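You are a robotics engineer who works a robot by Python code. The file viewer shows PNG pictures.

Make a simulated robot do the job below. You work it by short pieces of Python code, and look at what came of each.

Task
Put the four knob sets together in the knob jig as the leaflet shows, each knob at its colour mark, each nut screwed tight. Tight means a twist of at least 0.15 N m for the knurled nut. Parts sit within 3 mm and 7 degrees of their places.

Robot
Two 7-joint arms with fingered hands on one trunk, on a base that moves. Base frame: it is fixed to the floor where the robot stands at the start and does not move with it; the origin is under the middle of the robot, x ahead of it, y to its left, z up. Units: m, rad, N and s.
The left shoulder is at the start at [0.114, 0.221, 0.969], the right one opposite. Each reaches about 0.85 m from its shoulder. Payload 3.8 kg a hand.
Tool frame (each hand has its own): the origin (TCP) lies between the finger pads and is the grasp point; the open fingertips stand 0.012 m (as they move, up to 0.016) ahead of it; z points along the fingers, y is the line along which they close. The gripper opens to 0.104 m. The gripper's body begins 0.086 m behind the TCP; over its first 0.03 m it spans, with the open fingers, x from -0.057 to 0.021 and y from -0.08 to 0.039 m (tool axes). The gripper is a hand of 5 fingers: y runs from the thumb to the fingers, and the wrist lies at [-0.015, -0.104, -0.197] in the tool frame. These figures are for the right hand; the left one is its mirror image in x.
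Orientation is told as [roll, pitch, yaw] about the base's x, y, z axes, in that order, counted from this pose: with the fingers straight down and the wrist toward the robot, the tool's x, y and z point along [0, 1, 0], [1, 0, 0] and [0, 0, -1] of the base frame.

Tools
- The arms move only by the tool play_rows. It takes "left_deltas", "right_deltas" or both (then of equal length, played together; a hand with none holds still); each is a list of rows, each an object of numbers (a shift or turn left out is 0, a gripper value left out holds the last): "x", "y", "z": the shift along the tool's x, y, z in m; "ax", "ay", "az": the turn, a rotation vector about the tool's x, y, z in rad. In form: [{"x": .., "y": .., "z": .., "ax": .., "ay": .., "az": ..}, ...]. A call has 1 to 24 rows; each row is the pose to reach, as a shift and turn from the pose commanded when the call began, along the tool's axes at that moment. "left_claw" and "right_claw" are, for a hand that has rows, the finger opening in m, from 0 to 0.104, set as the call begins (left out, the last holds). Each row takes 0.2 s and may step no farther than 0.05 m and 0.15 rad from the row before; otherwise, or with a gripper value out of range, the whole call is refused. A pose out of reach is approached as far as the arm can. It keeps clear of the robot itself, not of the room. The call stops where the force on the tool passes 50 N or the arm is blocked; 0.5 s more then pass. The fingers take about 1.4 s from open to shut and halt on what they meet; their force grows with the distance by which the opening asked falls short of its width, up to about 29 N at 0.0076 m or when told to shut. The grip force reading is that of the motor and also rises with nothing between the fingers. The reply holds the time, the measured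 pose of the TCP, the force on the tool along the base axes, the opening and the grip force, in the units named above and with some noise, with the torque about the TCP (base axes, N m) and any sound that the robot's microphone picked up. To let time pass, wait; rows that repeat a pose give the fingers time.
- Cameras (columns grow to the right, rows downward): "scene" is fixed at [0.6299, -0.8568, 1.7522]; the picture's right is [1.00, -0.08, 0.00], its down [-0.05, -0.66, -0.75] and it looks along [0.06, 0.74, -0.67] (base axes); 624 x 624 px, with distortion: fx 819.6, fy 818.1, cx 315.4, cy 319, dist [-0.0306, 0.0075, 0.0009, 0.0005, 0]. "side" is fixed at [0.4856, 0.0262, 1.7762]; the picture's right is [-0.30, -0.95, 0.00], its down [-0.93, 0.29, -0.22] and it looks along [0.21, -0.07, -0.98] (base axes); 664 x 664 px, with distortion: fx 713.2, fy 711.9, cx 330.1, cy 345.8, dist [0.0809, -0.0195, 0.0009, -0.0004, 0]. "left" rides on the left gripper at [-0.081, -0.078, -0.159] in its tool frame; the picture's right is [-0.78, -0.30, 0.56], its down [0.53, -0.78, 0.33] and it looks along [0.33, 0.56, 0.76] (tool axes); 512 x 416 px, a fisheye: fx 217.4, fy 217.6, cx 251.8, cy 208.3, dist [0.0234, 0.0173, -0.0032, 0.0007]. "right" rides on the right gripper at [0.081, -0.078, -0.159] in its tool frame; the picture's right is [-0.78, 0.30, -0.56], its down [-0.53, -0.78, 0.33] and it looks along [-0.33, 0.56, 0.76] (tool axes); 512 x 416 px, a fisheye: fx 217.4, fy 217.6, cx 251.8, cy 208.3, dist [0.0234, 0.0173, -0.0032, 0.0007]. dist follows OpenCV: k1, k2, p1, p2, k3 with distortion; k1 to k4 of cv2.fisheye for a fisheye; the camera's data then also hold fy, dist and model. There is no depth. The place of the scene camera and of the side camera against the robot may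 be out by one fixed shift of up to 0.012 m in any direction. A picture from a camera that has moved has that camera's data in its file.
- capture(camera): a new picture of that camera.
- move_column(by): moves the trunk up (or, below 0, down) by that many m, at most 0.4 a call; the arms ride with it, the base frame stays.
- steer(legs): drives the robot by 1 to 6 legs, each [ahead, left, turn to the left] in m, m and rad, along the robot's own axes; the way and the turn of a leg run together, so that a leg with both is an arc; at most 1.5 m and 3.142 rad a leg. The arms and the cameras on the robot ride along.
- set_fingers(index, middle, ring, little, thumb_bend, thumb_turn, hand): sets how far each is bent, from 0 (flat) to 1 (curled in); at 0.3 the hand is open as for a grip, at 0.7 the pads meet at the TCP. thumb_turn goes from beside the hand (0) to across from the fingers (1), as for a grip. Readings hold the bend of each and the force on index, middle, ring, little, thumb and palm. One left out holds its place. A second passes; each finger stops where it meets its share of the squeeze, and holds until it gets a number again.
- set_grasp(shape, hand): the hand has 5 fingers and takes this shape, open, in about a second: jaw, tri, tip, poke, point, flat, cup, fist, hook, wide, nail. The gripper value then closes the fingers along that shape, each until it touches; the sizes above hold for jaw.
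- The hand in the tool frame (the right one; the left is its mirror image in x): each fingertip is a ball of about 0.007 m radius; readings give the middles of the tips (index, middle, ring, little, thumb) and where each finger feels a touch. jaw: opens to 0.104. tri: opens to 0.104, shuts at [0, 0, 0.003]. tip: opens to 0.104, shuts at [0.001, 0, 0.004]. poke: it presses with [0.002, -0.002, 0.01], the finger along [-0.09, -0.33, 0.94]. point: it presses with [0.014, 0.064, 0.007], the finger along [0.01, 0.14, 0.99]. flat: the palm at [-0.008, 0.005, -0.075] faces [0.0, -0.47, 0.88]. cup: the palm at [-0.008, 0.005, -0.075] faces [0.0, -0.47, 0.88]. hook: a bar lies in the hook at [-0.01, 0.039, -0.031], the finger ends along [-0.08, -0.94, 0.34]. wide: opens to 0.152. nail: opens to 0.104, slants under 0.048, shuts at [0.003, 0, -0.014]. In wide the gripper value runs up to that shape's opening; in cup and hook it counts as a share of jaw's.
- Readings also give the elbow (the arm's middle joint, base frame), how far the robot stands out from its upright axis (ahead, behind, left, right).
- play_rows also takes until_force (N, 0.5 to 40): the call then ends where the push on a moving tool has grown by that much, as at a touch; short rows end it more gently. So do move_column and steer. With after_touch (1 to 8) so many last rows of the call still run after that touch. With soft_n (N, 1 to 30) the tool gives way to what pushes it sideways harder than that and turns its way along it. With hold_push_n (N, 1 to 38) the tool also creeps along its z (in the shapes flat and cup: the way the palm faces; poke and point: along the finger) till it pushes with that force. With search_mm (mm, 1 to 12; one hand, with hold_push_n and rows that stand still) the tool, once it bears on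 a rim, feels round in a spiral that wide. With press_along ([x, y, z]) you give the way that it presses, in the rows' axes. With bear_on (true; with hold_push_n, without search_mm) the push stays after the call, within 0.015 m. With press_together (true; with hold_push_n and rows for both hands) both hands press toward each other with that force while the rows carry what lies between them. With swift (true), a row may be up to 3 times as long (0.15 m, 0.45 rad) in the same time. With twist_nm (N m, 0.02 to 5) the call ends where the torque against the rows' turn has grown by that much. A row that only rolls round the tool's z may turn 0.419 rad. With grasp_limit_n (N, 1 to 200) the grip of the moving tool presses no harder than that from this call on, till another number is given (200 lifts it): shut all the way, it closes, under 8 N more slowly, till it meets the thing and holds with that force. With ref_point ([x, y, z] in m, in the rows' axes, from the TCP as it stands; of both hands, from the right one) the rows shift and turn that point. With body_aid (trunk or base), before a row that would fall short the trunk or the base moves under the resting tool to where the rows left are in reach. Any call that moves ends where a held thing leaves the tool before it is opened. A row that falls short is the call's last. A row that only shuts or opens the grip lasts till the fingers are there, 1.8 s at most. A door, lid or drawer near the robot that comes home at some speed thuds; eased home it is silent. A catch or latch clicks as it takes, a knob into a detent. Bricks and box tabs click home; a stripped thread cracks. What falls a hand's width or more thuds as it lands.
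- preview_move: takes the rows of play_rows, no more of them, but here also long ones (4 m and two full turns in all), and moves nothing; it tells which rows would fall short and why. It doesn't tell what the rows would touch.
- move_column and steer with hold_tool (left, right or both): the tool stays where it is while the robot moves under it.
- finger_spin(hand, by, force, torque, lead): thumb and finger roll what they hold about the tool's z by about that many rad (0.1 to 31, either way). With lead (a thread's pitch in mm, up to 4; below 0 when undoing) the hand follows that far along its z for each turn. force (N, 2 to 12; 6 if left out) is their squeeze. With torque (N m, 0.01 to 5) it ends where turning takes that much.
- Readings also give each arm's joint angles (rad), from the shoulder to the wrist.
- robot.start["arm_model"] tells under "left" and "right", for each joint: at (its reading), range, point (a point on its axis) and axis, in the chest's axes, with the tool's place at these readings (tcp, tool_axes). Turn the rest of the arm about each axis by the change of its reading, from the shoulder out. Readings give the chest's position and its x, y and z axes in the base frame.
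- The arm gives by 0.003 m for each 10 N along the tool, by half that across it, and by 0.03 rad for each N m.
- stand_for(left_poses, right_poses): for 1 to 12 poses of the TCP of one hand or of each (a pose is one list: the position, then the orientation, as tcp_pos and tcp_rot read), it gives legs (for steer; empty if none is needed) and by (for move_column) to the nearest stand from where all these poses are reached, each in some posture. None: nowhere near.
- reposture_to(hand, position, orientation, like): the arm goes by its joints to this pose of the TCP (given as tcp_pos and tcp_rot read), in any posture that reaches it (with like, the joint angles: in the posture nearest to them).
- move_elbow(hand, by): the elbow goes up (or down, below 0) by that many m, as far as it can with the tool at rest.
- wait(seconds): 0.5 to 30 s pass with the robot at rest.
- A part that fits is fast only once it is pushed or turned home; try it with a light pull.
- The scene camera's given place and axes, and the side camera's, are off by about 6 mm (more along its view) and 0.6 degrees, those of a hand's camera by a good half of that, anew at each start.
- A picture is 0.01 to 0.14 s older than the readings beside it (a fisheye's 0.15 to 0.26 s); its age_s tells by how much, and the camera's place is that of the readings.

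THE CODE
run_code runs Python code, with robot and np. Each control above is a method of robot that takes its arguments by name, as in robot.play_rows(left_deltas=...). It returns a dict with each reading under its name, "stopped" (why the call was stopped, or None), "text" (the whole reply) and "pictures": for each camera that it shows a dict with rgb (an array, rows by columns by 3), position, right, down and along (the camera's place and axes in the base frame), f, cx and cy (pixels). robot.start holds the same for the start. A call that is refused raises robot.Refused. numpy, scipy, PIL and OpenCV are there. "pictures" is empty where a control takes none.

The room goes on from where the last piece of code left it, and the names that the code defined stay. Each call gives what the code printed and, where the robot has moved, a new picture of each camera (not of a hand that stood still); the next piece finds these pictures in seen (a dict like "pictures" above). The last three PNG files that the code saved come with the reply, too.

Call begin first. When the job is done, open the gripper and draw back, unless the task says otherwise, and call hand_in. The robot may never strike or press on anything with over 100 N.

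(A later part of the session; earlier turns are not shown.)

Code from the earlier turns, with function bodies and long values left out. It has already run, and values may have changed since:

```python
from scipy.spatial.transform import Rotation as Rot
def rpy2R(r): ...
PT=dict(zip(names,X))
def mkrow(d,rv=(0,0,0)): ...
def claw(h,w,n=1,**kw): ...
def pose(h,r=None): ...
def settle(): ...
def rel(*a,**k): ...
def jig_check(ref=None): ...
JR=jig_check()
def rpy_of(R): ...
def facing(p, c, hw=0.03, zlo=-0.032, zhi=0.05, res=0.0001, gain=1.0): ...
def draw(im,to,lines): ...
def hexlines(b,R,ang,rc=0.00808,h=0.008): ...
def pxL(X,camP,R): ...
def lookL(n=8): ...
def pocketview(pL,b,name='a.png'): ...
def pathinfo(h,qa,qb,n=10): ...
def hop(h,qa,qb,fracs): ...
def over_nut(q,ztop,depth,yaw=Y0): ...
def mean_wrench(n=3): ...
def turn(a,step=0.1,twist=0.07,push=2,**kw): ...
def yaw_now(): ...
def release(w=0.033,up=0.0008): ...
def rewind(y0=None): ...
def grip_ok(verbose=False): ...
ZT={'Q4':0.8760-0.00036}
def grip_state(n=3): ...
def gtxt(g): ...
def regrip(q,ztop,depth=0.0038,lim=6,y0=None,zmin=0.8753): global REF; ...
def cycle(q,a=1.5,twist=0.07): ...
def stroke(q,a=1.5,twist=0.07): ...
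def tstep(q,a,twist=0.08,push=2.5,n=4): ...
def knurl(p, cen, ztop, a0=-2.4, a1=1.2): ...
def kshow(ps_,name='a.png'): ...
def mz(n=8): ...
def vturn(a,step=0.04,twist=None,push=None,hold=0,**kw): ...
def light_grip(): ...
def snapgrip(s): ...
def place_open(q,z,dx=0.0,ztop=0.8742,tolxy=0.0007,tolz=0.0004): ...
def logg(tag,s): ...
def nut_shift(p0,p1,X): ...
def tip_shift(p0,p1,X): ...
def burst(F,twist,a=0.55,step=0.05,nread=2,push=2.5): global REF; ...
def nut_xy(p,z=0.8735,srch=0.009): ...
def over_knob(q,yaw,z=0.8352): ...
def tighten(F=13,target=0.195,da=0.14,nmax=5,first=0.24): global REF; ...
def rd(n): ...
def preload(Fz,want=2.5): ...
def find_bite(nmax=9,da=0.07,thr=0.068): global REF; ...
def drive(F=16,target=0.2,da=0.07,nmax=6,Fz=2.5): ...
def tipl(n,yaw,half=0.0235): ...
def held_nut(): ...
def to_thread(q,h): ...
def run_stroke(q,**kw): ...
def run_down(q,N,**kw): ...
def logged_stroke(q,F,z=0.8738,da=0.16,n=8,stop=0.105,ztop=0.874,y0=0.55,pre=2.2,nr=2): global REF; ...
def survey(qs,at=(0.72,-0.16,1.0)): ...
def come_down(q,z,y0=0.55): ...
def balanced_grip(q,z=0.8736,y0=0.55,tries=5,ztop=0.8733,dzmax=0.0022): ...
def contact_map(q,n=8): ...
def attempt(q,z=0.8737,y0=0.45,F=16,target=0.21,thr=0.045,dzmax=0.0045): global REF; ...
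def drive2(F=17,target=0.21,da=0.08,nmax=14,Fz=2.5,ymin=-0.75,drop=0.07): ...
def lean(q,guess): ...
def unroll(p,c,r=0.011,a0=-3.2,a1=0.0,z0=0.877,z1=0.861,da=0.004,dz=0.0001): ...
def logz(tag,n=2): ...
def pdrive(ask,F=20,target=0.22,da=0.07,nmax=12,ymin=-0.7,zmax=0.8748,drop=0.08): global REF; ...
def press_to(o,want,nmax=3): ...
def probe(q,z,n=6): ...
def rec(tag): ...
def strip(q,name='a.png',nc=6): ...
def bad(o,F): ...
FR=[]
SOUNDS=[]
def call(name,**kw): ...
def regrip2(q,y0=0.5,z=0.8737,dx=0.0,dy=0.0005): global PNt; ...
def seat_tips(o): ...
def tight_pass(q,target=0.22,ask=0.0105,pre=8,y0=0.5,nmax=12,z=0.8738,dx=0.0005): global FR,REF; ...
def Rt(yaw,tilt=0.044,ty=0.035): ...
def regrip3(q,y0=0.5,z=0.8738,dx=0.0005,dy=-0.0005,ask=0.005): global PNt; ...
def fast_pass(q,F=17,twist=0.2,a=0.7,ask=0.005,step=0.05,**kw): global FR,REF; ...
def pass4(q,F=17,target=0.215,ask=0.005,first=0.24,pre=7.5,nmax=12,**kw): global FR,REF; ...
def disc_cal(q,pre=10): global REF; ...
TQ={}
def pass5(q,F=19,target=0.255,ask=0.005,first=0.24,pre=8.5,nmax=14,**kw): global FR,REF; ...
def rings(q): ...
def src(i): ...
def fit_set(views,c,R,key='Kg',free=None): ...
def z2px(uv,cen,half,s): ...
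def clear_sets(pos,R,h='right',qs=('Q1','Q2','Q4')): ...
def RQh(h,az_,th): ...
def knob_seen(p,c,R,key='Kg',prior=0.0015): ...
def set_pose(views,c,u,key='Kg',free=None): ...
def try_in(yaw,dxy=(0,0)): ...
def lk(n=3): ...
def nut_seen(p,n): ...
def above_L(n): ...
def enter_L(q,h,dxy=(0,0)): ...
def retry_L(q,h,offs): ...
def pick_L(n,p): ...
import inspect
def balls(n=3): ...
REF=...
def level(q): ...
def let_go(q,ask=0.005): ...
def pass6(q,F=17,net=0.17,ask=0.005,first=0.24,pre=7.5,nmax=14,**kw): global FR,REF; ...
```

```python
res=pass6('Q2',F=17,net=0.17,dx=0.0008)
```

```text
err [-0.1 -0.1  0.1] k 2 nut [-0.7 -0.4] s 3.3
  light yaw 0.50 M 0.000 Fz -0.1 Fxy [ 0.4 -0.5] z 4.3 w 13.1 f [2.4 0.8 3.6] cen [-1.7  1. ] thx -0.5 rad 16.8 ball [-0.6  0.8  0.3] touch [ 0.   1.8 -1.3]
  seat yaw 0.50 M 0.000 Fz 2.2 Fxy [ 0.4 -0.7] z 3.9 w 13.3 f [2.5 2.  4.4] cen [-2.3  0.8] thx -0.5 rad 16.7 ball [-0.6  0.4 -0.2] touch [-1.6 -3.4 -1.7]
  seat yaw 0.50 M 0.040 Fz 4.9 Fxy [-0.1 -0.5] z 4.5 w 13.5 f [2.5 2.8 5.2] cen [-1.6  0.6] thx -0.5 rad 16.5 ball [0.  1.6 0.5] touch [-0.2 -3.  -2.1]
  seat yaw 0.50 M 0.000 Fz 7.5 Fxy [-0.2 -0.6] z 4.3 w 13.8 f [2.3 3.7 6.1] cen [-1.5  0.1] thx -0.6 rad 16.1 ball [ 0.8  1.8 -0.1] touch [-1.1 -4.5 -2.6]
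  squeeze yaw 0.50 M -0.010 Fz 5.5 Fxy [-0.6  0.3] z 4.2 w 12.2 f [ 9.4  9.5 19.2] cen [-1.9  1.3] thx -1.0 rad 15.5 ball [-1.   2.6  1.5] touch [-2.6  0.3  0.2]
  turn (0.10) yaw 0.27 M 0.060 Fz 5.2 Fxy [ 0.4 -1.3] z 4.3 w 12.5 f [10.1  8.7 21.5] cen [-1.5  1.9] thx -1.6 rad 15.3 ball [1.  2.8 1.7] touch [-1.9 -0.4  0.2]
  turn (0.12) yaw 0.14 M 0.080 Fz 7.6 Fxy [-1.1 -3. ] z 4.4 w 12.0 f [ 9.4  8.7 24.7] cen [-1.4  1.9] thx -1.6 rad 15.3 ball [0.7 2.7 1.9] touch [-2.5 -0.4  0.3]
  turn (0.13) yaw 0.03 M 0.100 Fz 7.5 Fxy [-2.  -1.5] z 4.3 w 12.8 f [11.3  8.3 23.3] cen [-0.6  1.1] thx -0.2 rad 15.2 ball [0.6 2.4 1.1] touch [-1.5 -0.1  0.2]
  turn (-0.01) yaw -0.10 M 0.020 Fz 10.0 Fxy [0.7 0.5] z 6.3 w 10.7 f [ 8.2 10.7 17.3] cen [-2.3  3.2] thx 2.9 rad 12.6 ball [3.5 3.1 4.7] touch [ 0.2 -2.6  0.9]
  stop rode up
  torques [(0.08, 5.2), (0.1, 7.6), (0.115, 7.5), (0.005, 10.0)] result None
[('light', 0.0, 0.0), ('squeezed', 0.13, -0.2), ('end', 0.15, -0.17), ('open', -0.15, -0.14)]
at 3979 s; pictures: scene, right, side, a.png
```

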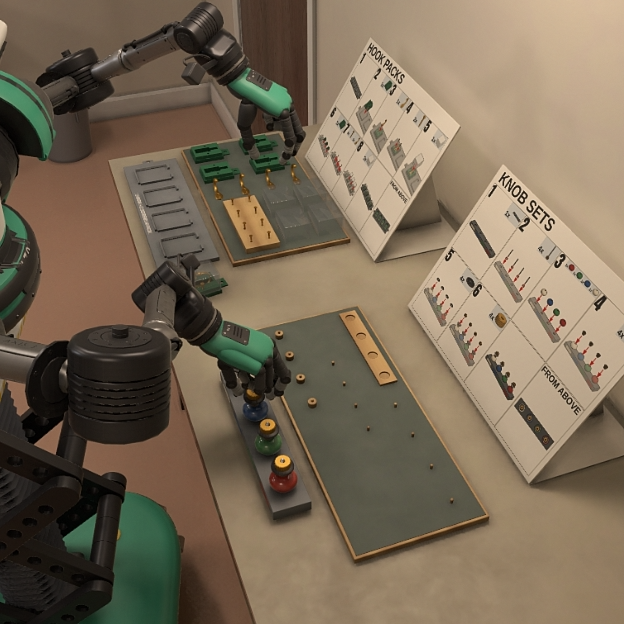

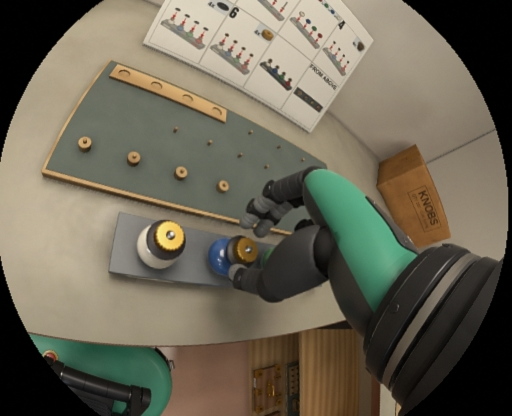

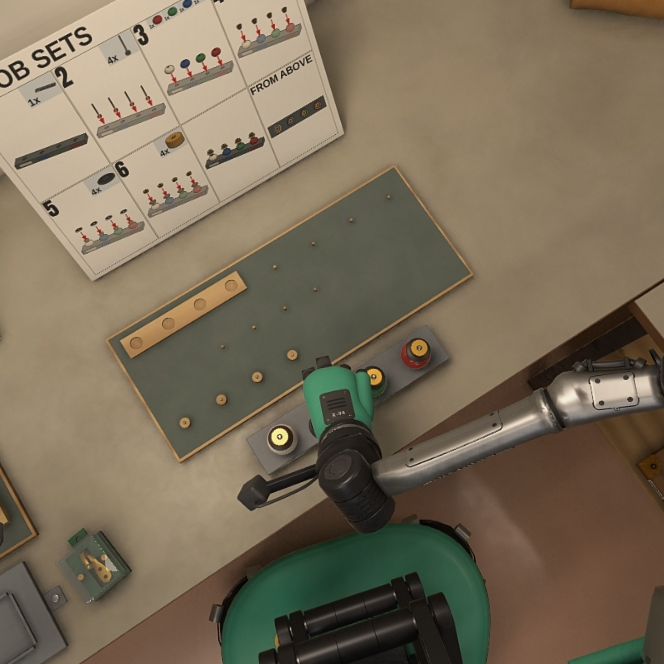

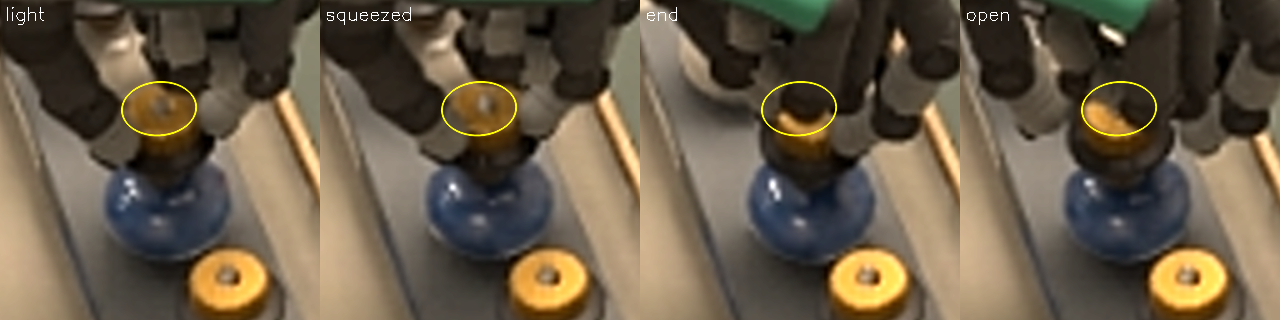

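```python
s_=inspect.getsource(pass6).replace("-0.001 if o['F'][2]<7.0 else 0","-np.clip((pre+1.5-o['F'][2])*0.0004,0.0004,0.0016)").replace('def pass6','def pass7')
exec(s_);SRC7=s_
res=pass7('Q2',F=17,net=0.17,pre=9.5,dx=0.0005)
```

```text
err [ 0.5  0.2 -0.3] k 3 nut [-0.6 -0.3] s 3.2
  light yaw 0.49 M 0.010 Fz 0.5 Fxy [-0.8 -0.3] z 4.3 w 15.6 f [1.5 2.2 3.8] cen [0.3 0.3] thx 0.4 rad 16.7 ball [0.4 1.7 0.6] touch [0.7 0.9 0.8]
  seat yaw 0.49 M 0.005 Fz 0.3 Fxy [ 0.3 -0.8] z 5.2 w 14.4 f [1.2 2.3 4.1] cen [0.3 0.5] thx -1.1 rad 16.6 ball [1.2 2.6 2. ] touch [1.1 2.  1.1]
  seat yaw 0.49 M 0.005 Fz 2.5 Fxy [-0.  -0.3] z 4.0 w 14.7 f [1.6 4.  4.5] cen [0.5 0.5] thx -0.6 rad 16.5 ball [-0.   0.8  0.5] touch [-0.  -1.3 -0.2]
  seat yaw 0.49 M 0.005 Fz 4.8 Fxy [ 0.  -0.3] z 3.6 w 15.4 f [2.  5.6 5.2] cen [0.7 0.5] thx -0.1 rad 16.4 ball [-0.3 -0.  -0.1] touch [-0.2 -2.3 -0.6]
  seat yaw 0.49 M 0.010 Fz 4.5 Fxy [-1.2  0.2] z 3.6 w 15.4 f [2.  5.5 5.3] cen [0.7 0.5] thx -0.1 rad 16.4 ball [-0.3 -0.  -0.1] touch [-0.1 -2.5 -1.2]
  seat yaw 0.50 M 0.020 Fz 7.3 Fxy [-0.3  0.9] z 4.5 w 14.8 f [2.2 6.9 5.5] cen [0.7 0.5] thx 0.8 rad 16.5 ball [0.6 0.9 0.6] touch [ 0.8 -3.  -0. ]
  seat yaw 0.50 M 0.020 Fz 6.8 Fxy [-0.1  0.3] z 4.3 w 14.0 f [2.  7.  5.9] cen [-0.1  0.7] thx 0.9 rad 16.7 ball [ 0.5  1.  -0.4] touch [ 0.9 -2.8 -1.3]
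  seat yaw 0.50 M 0.010 Fz 8.1 Fxy [ 0.3 -0.2] z 4.2 w 14.9 f [1.6 9.  6. ] cen [-0.9  1.4] thx 0.0 rad 16.5 ball [0.3 1.  0.5] touch [ 0.7 -3.5 -1.4]
  squeeze yaw 0.50 M 0.020 Fz 11.5 Fxy [-1. -0.] z 3.6 w 13.8 f [ 8.7 14.1 19.1] cen [0.7 1.2] thx -0.1 rad 15.6 ball [0.5 1.1 0.4] touch [-1.2 -2.  -0.2]
  turn (0.09) yaw 0.26 M 0.110 Fz 10.9 Fxy [-0.1 -0.5] z 3.4 w 13.5 f [ 9.  17.9 21.1] cen [-1.1  1.6] thx -1.0 rad 15.4 ball [-0.5  1.9 -0.2] touch [ 0.3 -1.6 -1. ]
  turn (0.05) yaw 0.14 M 0.060 Fz 14.9 Fxy [ 1.2 -2. ] z 5.5 w 12.3 f [ 5.3 10.8 24.5] cen [-4.8  4. ] thx 1.7 rad 13.6 ball [3.5 1.5 4.7] touch [-3.  -4.4 -0.9]
  stop sideways
  torques [(0.1, 10.9), (0.055, 14.9)] result None
[('light', 0.0, 0.0), ('squeezed', 0.09, -0.06), ('end', 0.12, -0.1)]
  FINGERS STILL SHUT
at 4007 s; pictures: scene, right, side, a.png
```

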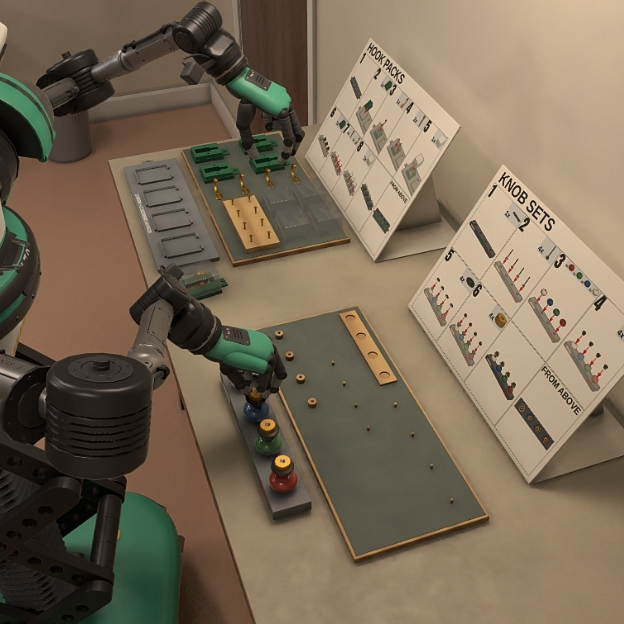

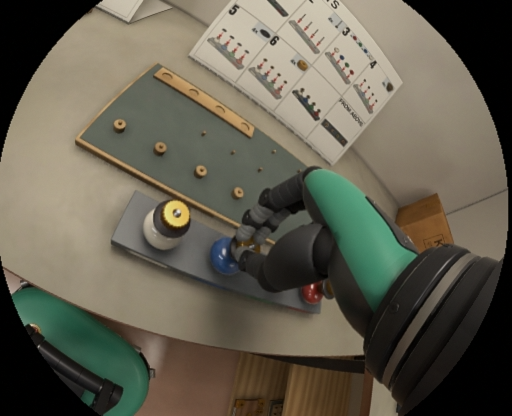

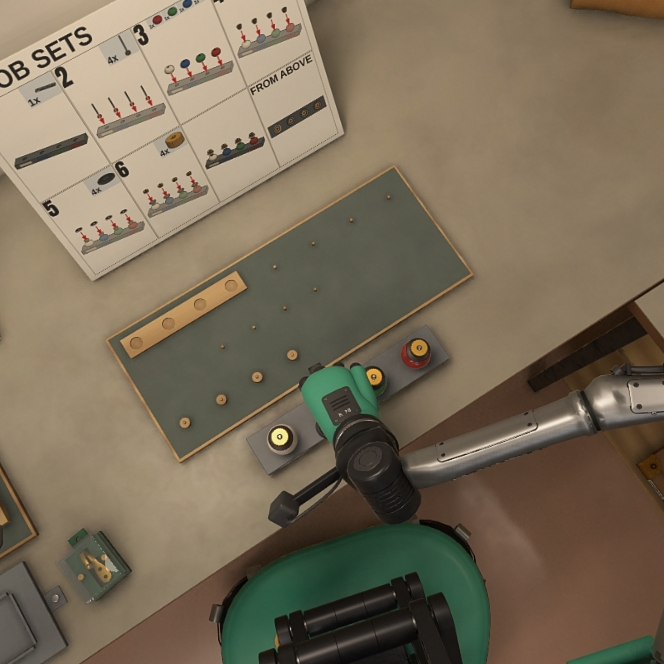

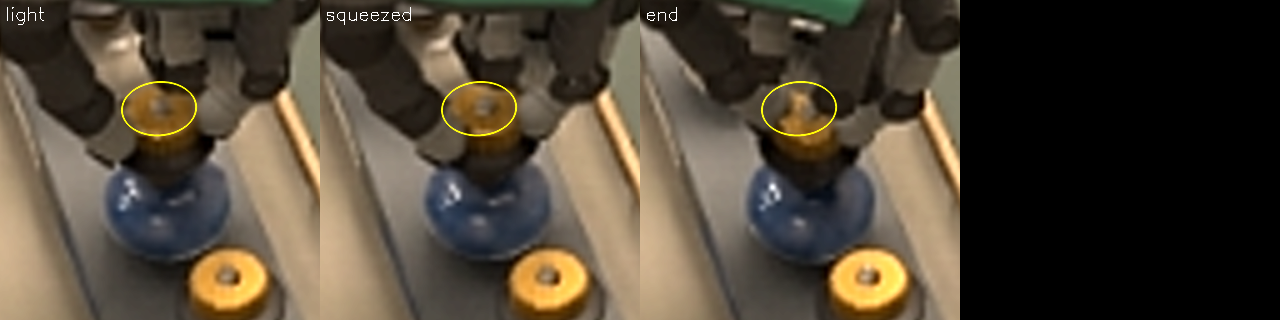

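```python
let_go('Q2')
p,ps,X=lean('Q2',np.zeros(2))
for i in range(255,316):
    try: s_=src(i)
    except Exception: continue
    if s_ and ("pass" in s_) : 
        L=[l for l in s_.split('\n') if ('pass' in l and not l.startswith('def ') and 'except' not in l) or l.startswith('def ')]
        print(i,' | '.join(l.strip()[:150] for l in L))
```

```text
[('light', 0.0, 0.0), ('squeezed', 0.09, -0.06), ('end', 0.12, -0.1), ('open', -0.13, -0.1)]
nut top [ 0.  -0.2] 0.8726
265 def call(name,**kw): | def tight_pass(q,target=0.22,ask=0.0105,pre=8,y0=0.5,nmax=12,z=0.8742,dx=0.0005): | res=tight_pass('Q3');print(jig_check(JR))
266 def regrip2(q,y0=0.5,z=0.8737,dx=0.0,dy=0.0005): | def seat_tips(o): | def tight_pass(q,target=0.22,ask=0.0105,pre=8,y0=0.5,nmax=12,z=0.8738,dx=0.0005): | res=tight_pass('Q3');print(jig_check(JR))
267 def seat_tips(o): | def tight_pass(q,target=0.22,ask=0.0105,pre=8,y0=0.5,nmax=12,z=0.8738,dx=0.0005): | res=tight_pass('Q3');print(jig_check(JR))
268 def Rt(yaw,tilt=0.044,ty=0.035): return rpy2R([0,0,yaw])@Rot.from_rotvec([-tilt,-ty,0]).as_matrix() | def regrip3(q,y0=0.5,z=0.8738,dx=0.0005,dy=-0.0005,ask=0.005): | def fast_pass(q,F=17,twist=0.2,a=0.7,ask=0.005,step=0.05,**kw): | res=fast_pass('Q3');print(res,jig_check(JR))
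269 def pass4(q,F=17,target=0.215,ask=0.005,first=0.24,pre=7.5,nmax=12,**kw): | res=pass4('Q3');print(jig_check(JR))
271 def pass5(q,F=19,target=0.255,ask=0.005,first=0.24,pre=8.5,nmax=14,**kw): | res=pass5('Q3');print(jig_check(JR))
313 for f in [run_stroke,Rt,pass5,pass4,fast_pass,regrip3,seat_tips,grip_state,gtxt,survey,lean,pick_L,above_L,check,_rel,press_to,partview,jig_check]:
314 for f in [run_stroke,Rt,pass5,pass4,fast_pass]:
at 4012 s; pictures: scene, right, side, a.png
```

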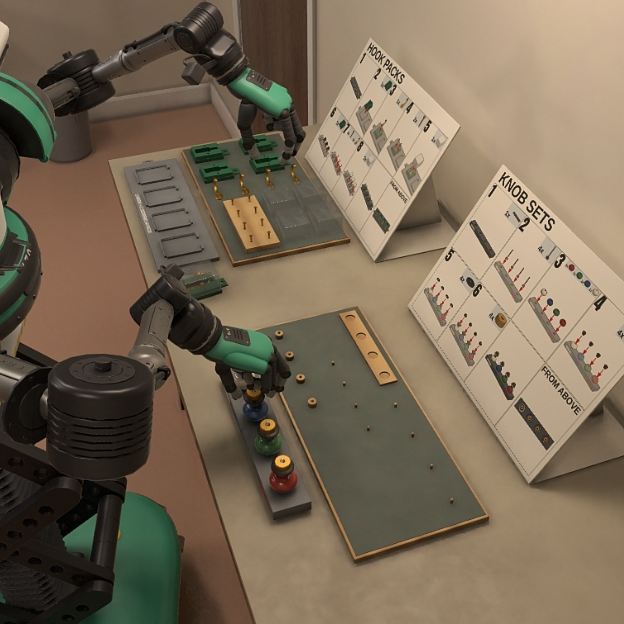

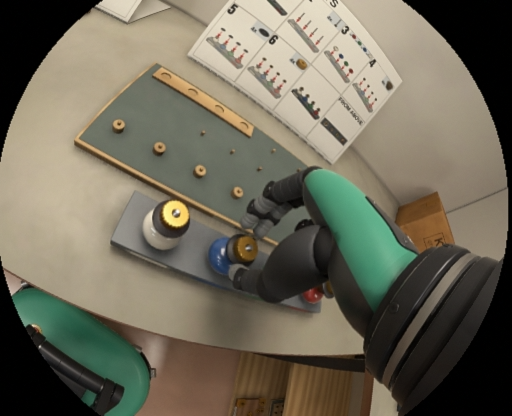

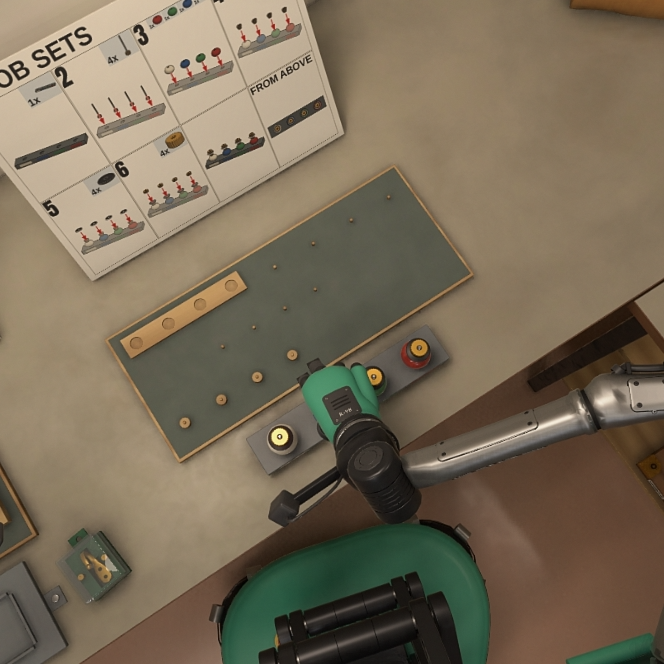

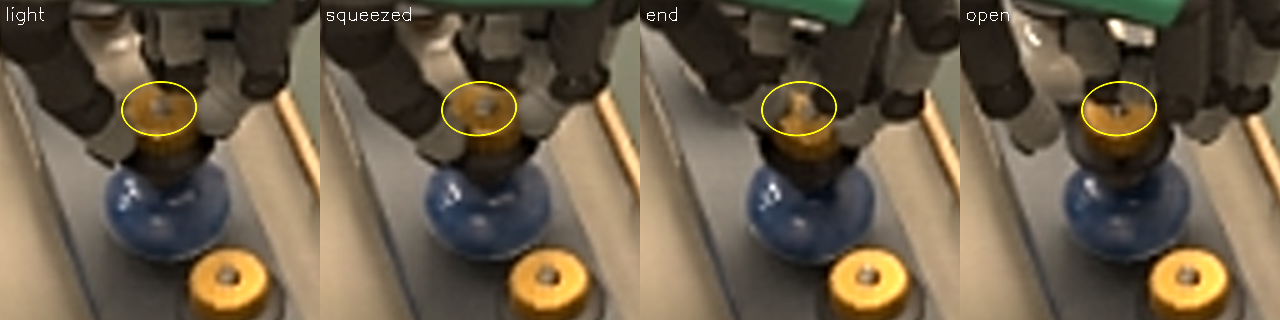

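```python
TILT,TY=0.052,0.07
def Rt(yaw,tilt=None,ty=None): return rpy2R([0,0,yaw])@Rot.from_rotvec([-(TILT if tilt is None else tilt),-(TY if ty is None else ty),0]).as_matrix()
def seat2(o,want=7.0):
    for k in range(9):
        if o['F'][2]>want: return o,True
        rel('right',[0,0,-(0.0012 if o['F'][2]<3.5 else 0.0008)],n=1,hold=1);o=logz('seat',2)
    return o,False
def fast2(q,F=17,twist=0.19,a=0.7,ask=0.005,step=0.05,down=0.001,want=7.0,**kw):
    global REF,FR;REF=[-0.0003,0,0];FR=[]
    o=regrip3(q,ask=ask,**kw);rec('light');res=None;safe=True
    o,ok=seat2(o,want)
    if ok and not bad(o,20):
        rel('right',[0,0,-down],n=3,right_claw=ask,grasp_limit_n=F);o=logz('squeeze',1)
        if not bad(o,max(15,o['f'][2])):
            r=vturn(a,step=step,twist=twist);print('  stopped:',r['stopped'],'M',r['right_moment'][2],'Fz',r['right_force'][2]);o=logz('after',2);res=(r['right_moment'][2],round(o['M'],3),round(float(o['F'][2]),1))
            safe=np.isfinite(o['dz']).all() and o['rad']<0.02 and o['F'][2]>3
    rec('end');TQ.setdefault(q,[]).append(res)
    if safe: let_go(q,ask)
    else: strip(q,nc=4);print('  FINGERS STILL SHUT')
    return res
print(fast2('Q2'))
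```

```text
err [-0.5  0.1 -0.2] k 4 nut [-0.8 -0.1] s 3.4
  light yaw 0.50 M 0.015 Fz -0.3 Fxy [-0.1 -0. ] z 3.6 w 13.0 f [1.4 1.7 4.2] cen [-0.3  0.7] thx -0.2 rad 16.4 ball [ 0.1  1.1 -0. ] touch [-0.5  0.5 -0.8]
  seat yaw 0.50 M -0.010 Fz 0.7 Fxy [-0.1 -0.6] z 3.4 w 13.0 f [1.4 1.8 4.4] cen [-0.3  0.7] thx -0.2 rad 16.4 ball [-0.1  0.9 -0.2] touch [-0.4  0.6 -1.5]
  seat yaw 0.50 M 0.020 Fz 3.3 Fxy [-0.8 -0. ] z 3.0 w 13.1 f [1.6 2.6 5. ] cen [1.1 0.2] thx -0.2 rad 16.0 ball [-0.5 -0.  -0.7] touch [-1.4 -1.9 -2.4]
  seat yaw 0.50 M 0.005 Fz 5.9 Fxy [-0.1 -0.4] z 3.6 w 13.2 f [1.6 4.4 6. ] cen [1.1 0.2] thx -0.2 rad 16.0 ball [ 0.1  0.6 -0.1] touch [-0.3 -3.6 -2. ]
  seat yaw 0.50 M 0.000 Fz 6.3 Fxy [-0.6  0. ] z 3.5 w 13.1 f [1.7 5.3 6.2] cen [-0.3 -0.2] thx -0.2 rad 15.5 ball [ 0.1  0.5 -0.2] touch [-0.3 -3.8 -2.5]
  seat yaw 0.51 M 0.015 Fz 8.4 Fxy [-1.2  0.4] z 4.0 w 13.1 f [1.7 6.8 6.8] cen [-0.3 -0.2] thx -0.2 rad 15.5 ball [0.6 1.1 0.3] touch [ 0.7 -3.1 -2.3]
  squeeze yaw 0.51 M 0.060 Fz 10.4 Fxy [-1.3  1.2] z 4.2 w 11.7 f [12.  14.  19.1] cen [-0.6  0.8] thx -0.2 rad 14.5 ball [0.5 1.3 0.2] touch [-2.8 -1.  -0.4]
  stopped: None M 0.16 Fz 11.5
  after yaw -0.19 M 0.175 Fz 11.6 Fxy [-1.  -0.8] z 4.0 w 11.7 f [13.2 13.  22.6] cen [0.9 0.6] thx -0.2 rad 14.4 ball [-0.1  0.7  0. ] touch [-2.7 -0.8 -0.2]
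[('light', 0.0, 0.0), ('end', -0.05, -0.14), ('open', -0.14, -0.17)]
(0.16, 0.175, 11.6)
at 4046 s; pictures: scene, right, side, a.png
```

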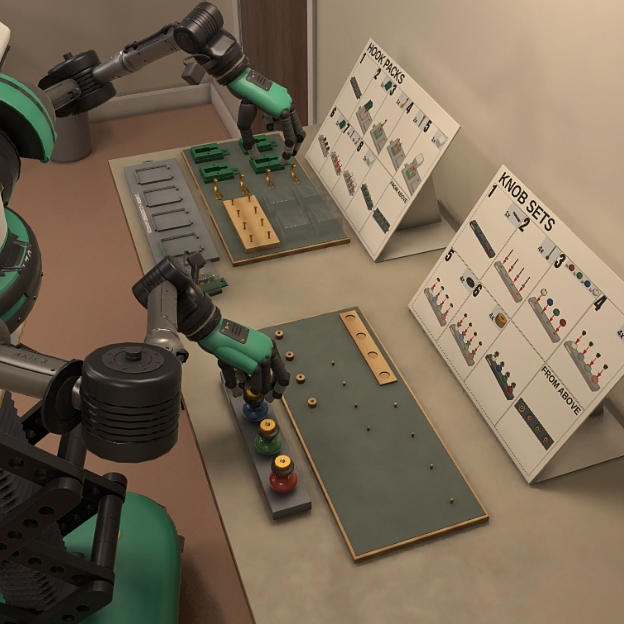

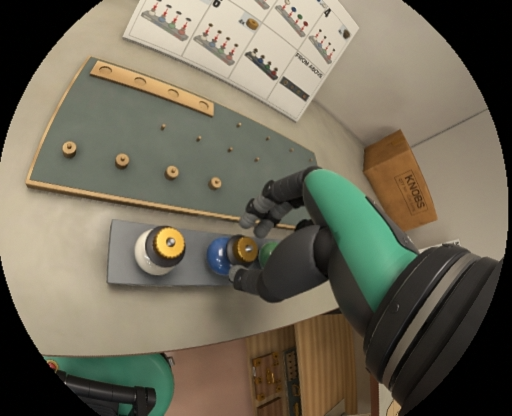

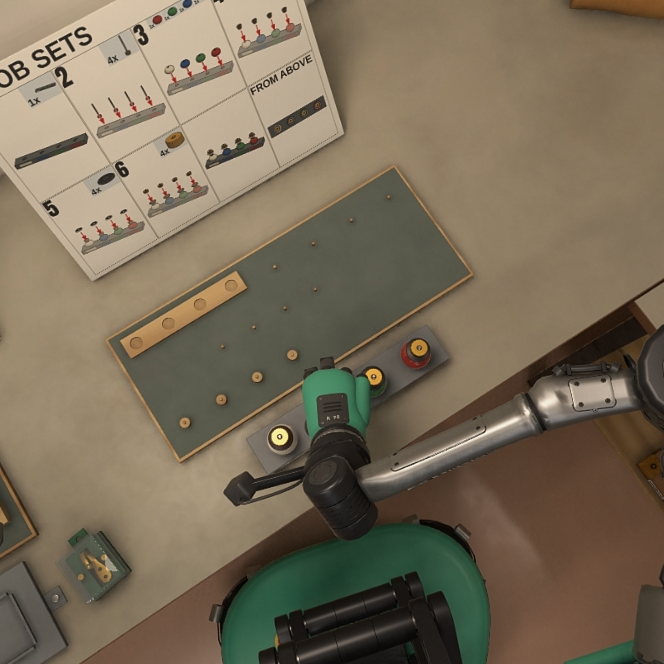

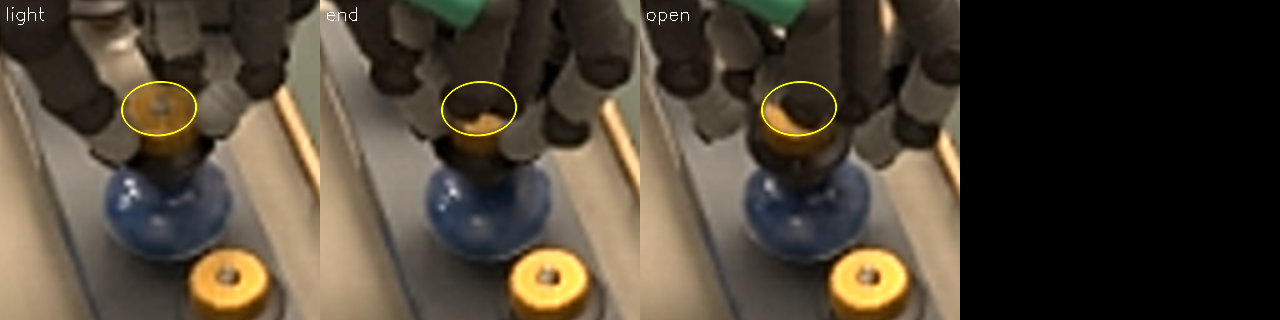

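```python
def fast3(q,F=17,twist=0.19,a=0.6,ask=0.005,step=0.05,down=0.001,want=6.5,goal=0.235,ymin=-0.65,**kw):
    global REF,FR;REF=[-0.0003,0,0];FR=[]
    o=regrip3(q,ask=ask,**kw);rec('light');Ms=[];safe=True
    o,ok=seat2(o,want)
    if ok and not bad(o,20):
        rel('right',[0,0,-down],n=3,right_claw=ask,grasp_limit_n=F);o=logz('squeeze',1);th0=o['P'][2,0]
        for k in range(8):
            b=bad(o,max(15,o['f'][2])) or (o['rad']<0.0132 and 'sunk in') or (o['yaw']<ymin and 'end of turn') or (o['f'][0]>17.5 and 'index high')
            if b: print('  stop',b);break
            if k and o['M']>goal-0.012:
                o2=logz('hold',2);m=(o2['M']*2+o['M']*3)/5;o=o2;Ms.append((round(m,3),round(float(o['F'][2]),1),'hold'))
                if m>goal-0.005: break
            if k==0: r=vturn(a,step=step,twist=twist)
            else: r=vturn(float(np.clip((goal-o['M'])/0.3,0.05,0.2)),step=step)
            o=logz('turn (%.2f)%s'%(r['right_moment'][2],' STOP' if r['stopped'] else ''),2);o['M']=(2*o['M']+r['right_moment'][2])/3;Ms.append((round(o['M'],3),round(float(o['F'][2]),1),round(o['yaw'],2)))
        safe=np.isfinite(o['dz']).all() and o['rad']<0.02 and o['F'][2]>4.5 and abs(o['cen'][0]-o['P'][2,0])<0.0042
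    rec('end');TQ.setdefault(q,[]).append(Ms)
    if safe: let_go(q,ask)
    else: strip(q,nc=4);print('  FINGERS STILL SHUT')
    return Ms
print(fast3('Q2'))
```

```text
err [-0.3  0.6 -0.3] k 1 nut [-0.7 -0.1] s 3.2
  light yaw 0.50 M 0.040 Fz -0.5 Fxy [ 0.3 -0.5] z 5.9 w 14.8 f [1.8 1.3 3.2] cen [-0.5  1.6] thx 0.2 rad 16.3 ball [1.9 3.  2.2] touch [1.6 3.6 1.9]
  seat yaw 0.50 M 0.010 Fz 1.2 Fxy [ 0.  -0.6] z 3.9 w 14.9 f [1.7 2.2 4.2] cen [-0.5  1.6] thx 0.2 rad 16.3 ball [-0.1  1.   0.2] touch [ 0.2 -0.8 -2.2]
  seat yaw 0.50 M 0.020 Fz 3.1 Fxy [-0.5 -0.5] z 3.8 w 15.0 f [1.8 2.6 4.4] cen [-0.5  1.6] thx 0.2 rad 16.3 ball [-0.2  0.9  0.1] touch [-0.1 -2.4 -1.7]
  seat yaw 0.50 M 0.000 Fz 5.3 Fxy [-0.9  0.1] z 3.6 w 14.6 f [1.  4.  4.4] cen [-0.5  1.2] thx -0.8 rad 16.7 ball [-0.3  0.8 -1. ] touch [-0.3 -3.8 -2.4]
  seat yaw 0.50 M 0.005 Fz 6.6 Fxy [-0.7 -0.1] z 3.5 w 14.8 f [1.  5.4 4.6] cen [-0.5  1.2] thx -0.8 rad 16.7 ball [-0.4  0.7 -1.1] touch [-0.  -4.2 -1.5]
  squeeze yaw 0.50 M 0.030 Fz 6.4 Fxy [-1.4 -0.1] z 4.0 w 14.9 f [ 7.7 10.4 17.9] cen [0.1 2.1] thx -1.2 rad 14.8 ball [0.  2.6 1.7] touch [-2.1 -0.4 -0.4]
  turn (0.18) yaw -0.10 M 0.170 Fz 8.0 Fxy [-1.2 -2.5] z 4.0 w 13.9 f [11.3  9.2 21.8] cen [-0.4  1.3] thx 0.9 rad 15.6 ball [ 0.7  2.4 -0.8] touch [-1.7  0.8 -1.9]
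  turn (0.17) yaw -0.29 M 0.180 Fz 7.4 Fxy [ 0.7 -0.7] z 3.7 w 13.6 f [14.2 10.6 17.8] cen [-1.   1.8] thx -0.9 rad 15.5 ball [0.5 1.  0.1] touch [-3.8  1.  -0.8]
  turn (0.23) yaw -0.49 M 0.225 Fz 6.8 Fxy [ 2.5 -1. ] z 4.7 w 13.6 f [17.2  8.9 18.8] cen [-2.2  1.7] thx -1.3 rad 15.0 ball [2.  2.3 1.6] touch [-2.8  2.7  1.2]
  hold yaw -0.49 M 0.235 Fz 7.7 Fxy [ 1.7 -0.7] z 4.8 w 13.8 f [17.2  8.6 19.2] cen [-2.2  1.6] thx -1.1 rad 15.1 ball [2.  2.4 1.3] touch [-2.4  2.6  0.8]
  turn (0.10) yaw -0.55 M 0.045 Fz 8.1 Fxy [ 1.8 -1.9] z 4.5 w 12.1 f [ 5.5  8.3 17.4] cen [-3.3  2.3] thx 2.4 rad 13.1 ball [1.2 1.8 1.8] touch [-3.9 -4.5 -0.4]
  stop sideways
[('light', 0.0, 0.0), ('end', -0.12, 0.01)]
  FINGERS STILL SHUT
[(0.173, 8.0, -0.1), (0.177, 7.4, -0.29), (0.227, 6.8, -0.49), (0.23, 7.7, 'hold'), (0.063, 8.1, -0.55)]
at 4077 s; pictures: scene, right, side, a.png
```

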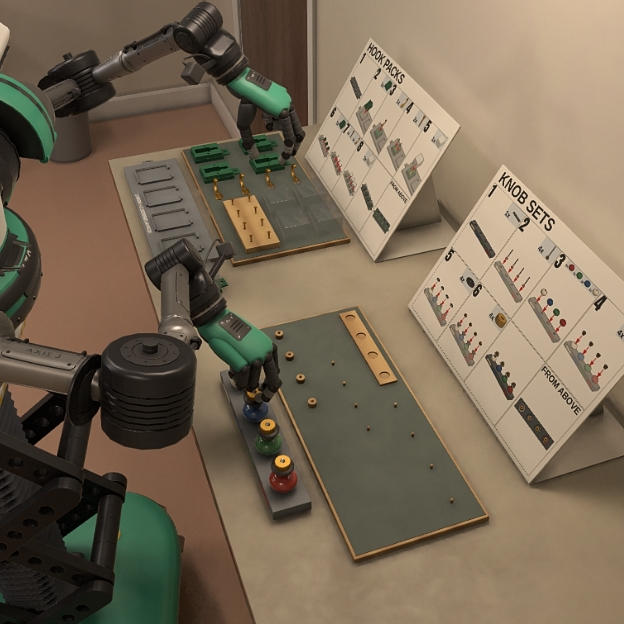

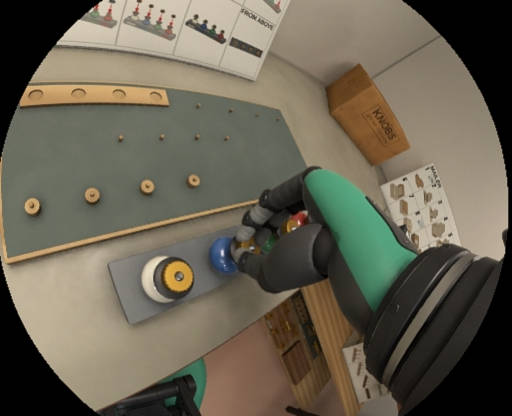

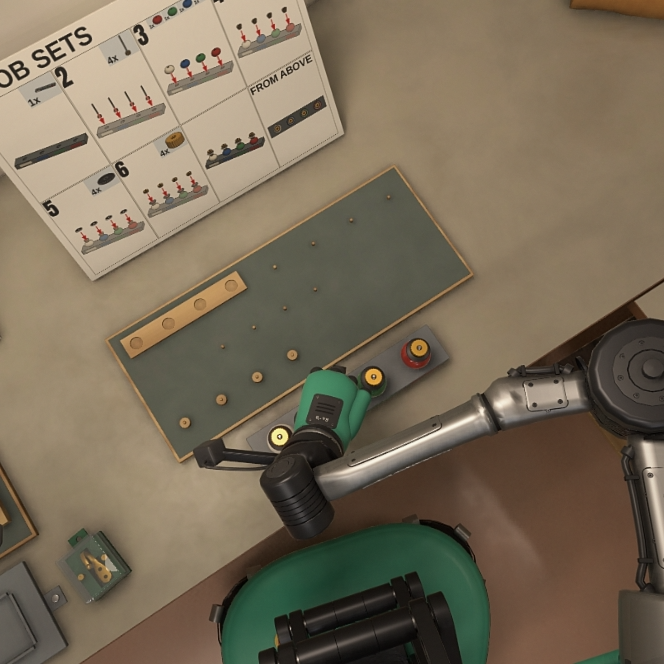

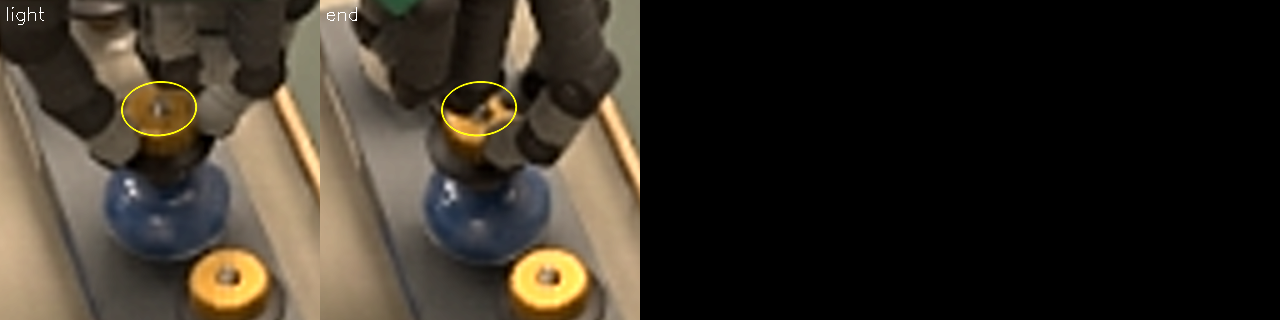

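```python
let_go('Q2')
out,pR,ps,pS=survey(['Q1','Q2','Q3','Q4'],at=(0.70,-0.10,1.0));print(jig_check(JR),SOUNDS)
```

```text
[('light', 0.0, 0.0), ('end', -0.12, 0.01), ('open', -0.11, -0.14)]
  nut top [0.5809 0.0629 0.8722] [('right', [0.03, 0.34], 10.6, np.float64(7.8)), ('side', [0.14, -0.15], 10.5, np.float64(8.5)), ('scene', [-0.2, -0.22], 10.1, np.float64(3.4))]
Q1 [0.21 0.16] top 0.8722
  nut top [ 0.5993 -0.005   0.8734] [('right', [0.2, 0.05], 10.7, np.float64(7.7)), ('side', [0.1, -0.03], 10.5, np.float64(8.5)), ('scene', [-0.3, 0.0], 10.6, np.float64(5.9))]
Q2 [ 0.17 -0.13] top 0.8734
  nut top [ 0.618  -0.0731  0.8737] [('right', [0.3, -0.1], 10.6, np.float64(7.6)), ('side', [-0.25, 0.03], 10.4, np.float64(6.0)), ('scene', [-0.22, 0.03], 10.7, np.float64(7.0))]
Q3 [-0.11 -0.98] top 0.8737
  nut top [ 0.6364 -0.1404  0.8735] [('right', [0.09, 0.1], 10.7, np.float64(5.8)), ('side', [0.14, -0.09], 10.6, np.float64(6.8)), ('scene', [-0.23, -0.04], 10.6, np.float64(7.2))]
Q4 [-0.05 -0.74] top 0.8735
[[-0.11, -1.45], [3.15, -1.82]] []
at 4088 s; pictures: scene, right, side, a.png
```

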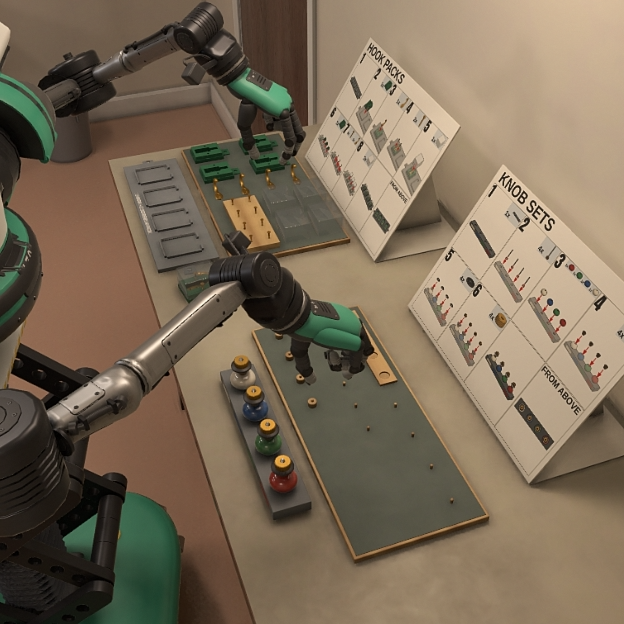

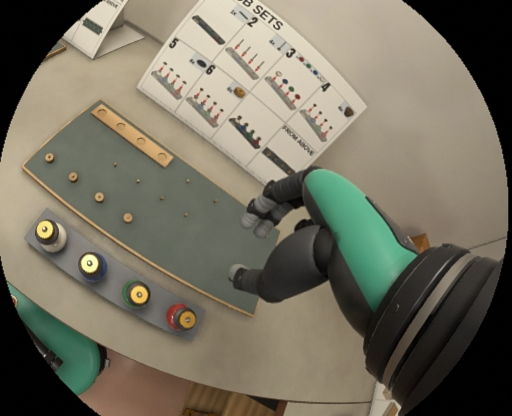

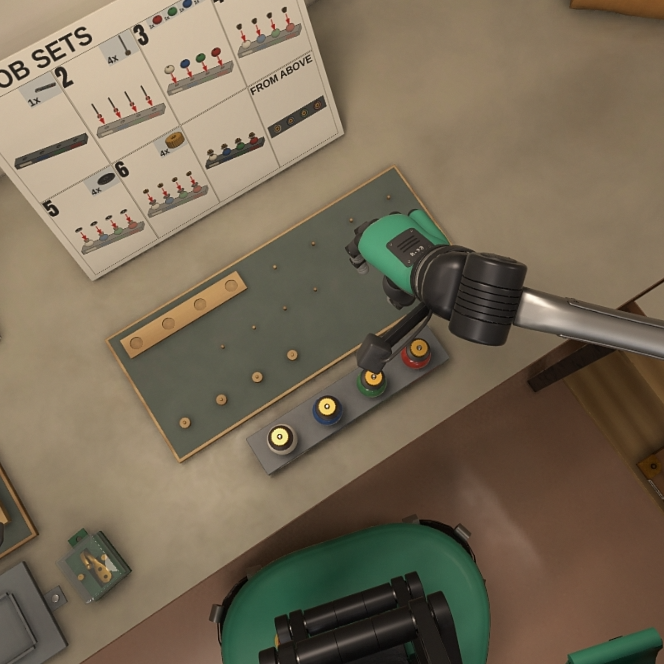

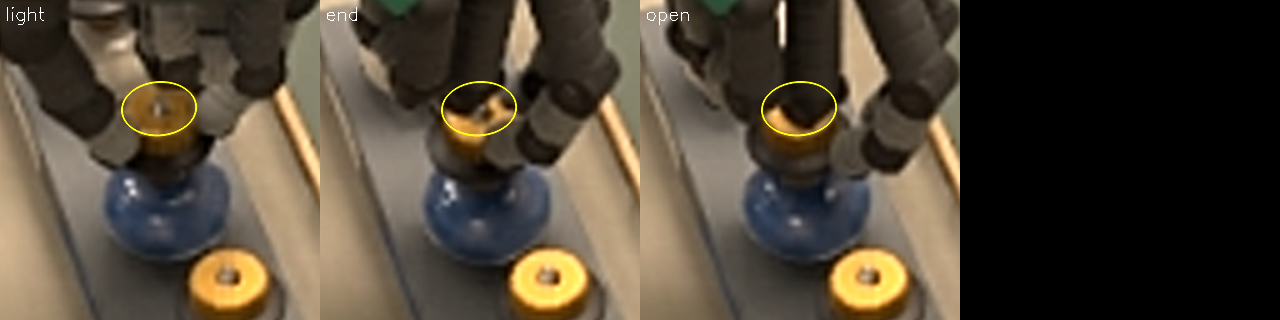

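```python
def fast4(q,F=17,twist=0.19,a=0.6,ask=0.005,step=0.05,down=0.0012,want=6.5,net=0.172,ymin=-0.6,**kw):
    global REF,FR;REF=[-0.0003,0,0];FR=[]
    o=regrip3(q,ask=ask,**kw);rec('light');Ms=[];safe=True
    o,ok=seat2(o,want)
    if ok and not bad(o,20):
        rel('right',[0,0,-down],n=3,right_claw=ask,grasp_limit_n=F);o=logz('squeeze',1)
        for k in range(8):
            goal=min(net+0.0065*o['F'][2],0.235)
            if k and o['M']>goal-0.015:
                o2=logz('hold',3);m=(o2['M']+o['M'])/2;o=o2;Ms.append((round(m,3),round(float(o['F'][2]),1),'hold'))
                if m>goal-0.008: print('  GOAL');break
            b=bad(o,max(15,o['f'][2])) or (o['rad']<0.0132 and 'sunk in') or (o['yaw']<ymin and 'end of turn') or (o['f'][0]>16.5 and 'index high')
            if b: print('  stop',b);break
            if k==0: r=vturn(a,step=step,twist=twist)
            else: r=vturn(float(np.clip((goal-o['M'])/0.3,0.05,0.2)),step=step)
            o=logz('turn (%.2f)%s'%(r['right_moment'][2],' STOP' if r['stopped'] else ''),2);o['M']=(2*o['M']+r['right_moment'][2])/3;Ms.append((round(o['M'],3),round(float(o['F'][2]),1),round(o['yaw'],2)))
        safe=np.isfinite(o['dz']).all() and o['rad']<0.02 and o['F'][2]>4.5 and abs(o['cen'][0]-o['P'][2,0])<0.0042
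    rec('end');TQ.setdefault(q,[]).append(Ms)
    if safe: let_go(q,ask)
    else: strip(q,nc=4);print('  FINGERS STILL SHUT')
    return Ms
PT['Q1']=np.array([0.5805,0.0627,0.822])
print(fast4('Q1',a=0.7))
```

```text
err [ 0.5 -0.  -0.2] k 2 nut [-0.2 -0.3] s 3.0
  light yaw 0.50 M -0.005 Fz -0.5 Fxy [-0.1  0.2] z 5.0 w 13.3 f [1.6 2.4 4.4] cen [ 0.4 -0. ] thx -0.5 rad 16.2 ball [1.6 1.3 1.6] touch [1.6 1.8 0.7]
  seat yaw 0.50 M 0.005 Fz 2.5 Fxy [0.  0.5] z 4.6 w 12.7 f [2.1 2.8 5.2] cen [0.4 0.1] thx -0.3 rad 16.1 ball [ 1.2  0.9 -0.6] touch [ 0.4 -0.2 -0.3]
  seat yaw 0.50 M 0.030 Fz 4.4 Fxy [-0.8 -0.3] z 4.4 w 14.2 f [2.5 3.8 5.8] cen [ 0.4 -0. ] thx 1.1 rad 16.2 ball [1.1 0.8 0.4] touch [ 0.5 -0.7 -1.1]
  seat yaw 0.50 M -0.020 Fz 6.7 Fxy [-0.5  0.1] z 4.1 w 14.7 f [2.4 5.8 7. ] cen [0.4 0. ] thx 0.7 rad 16.1 ball [0.8 0.5 0.3] touch [ 0.8 -2.  -1.9]
  squeeze yaw 0.50 M 0.030 Fz 7.7 Fxy [-1.1 -0.4] z 4.1 w 12.7 f [ 8.7 12.7 20.9] cen [0.1 1. ] thx -1.0 rad 15.4 ball [0.8 1.9 0.4] touch [-0.  -1.6 -1.3]
  turn (0.06) yaw -0.19 M 0.130 Fz 8.6 Fxy [0.7 0.3] z 4.0 w 9.4 f [21.4 14.4 14.2] cen [-0.2  1.6] thx -3.4 rad 12.1 ball [0.8 1.2 1.4] touch [-4.3 -1.6  0.1]
  stop sunk in
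[('light', 0.0, 0.0), ('end', 0.04, -0.09), ('open', -0.07, 0.08)]
[(0.107, 8.6, -0.19)]
at 4117 s; pictures: scene, right, side, a.png
```

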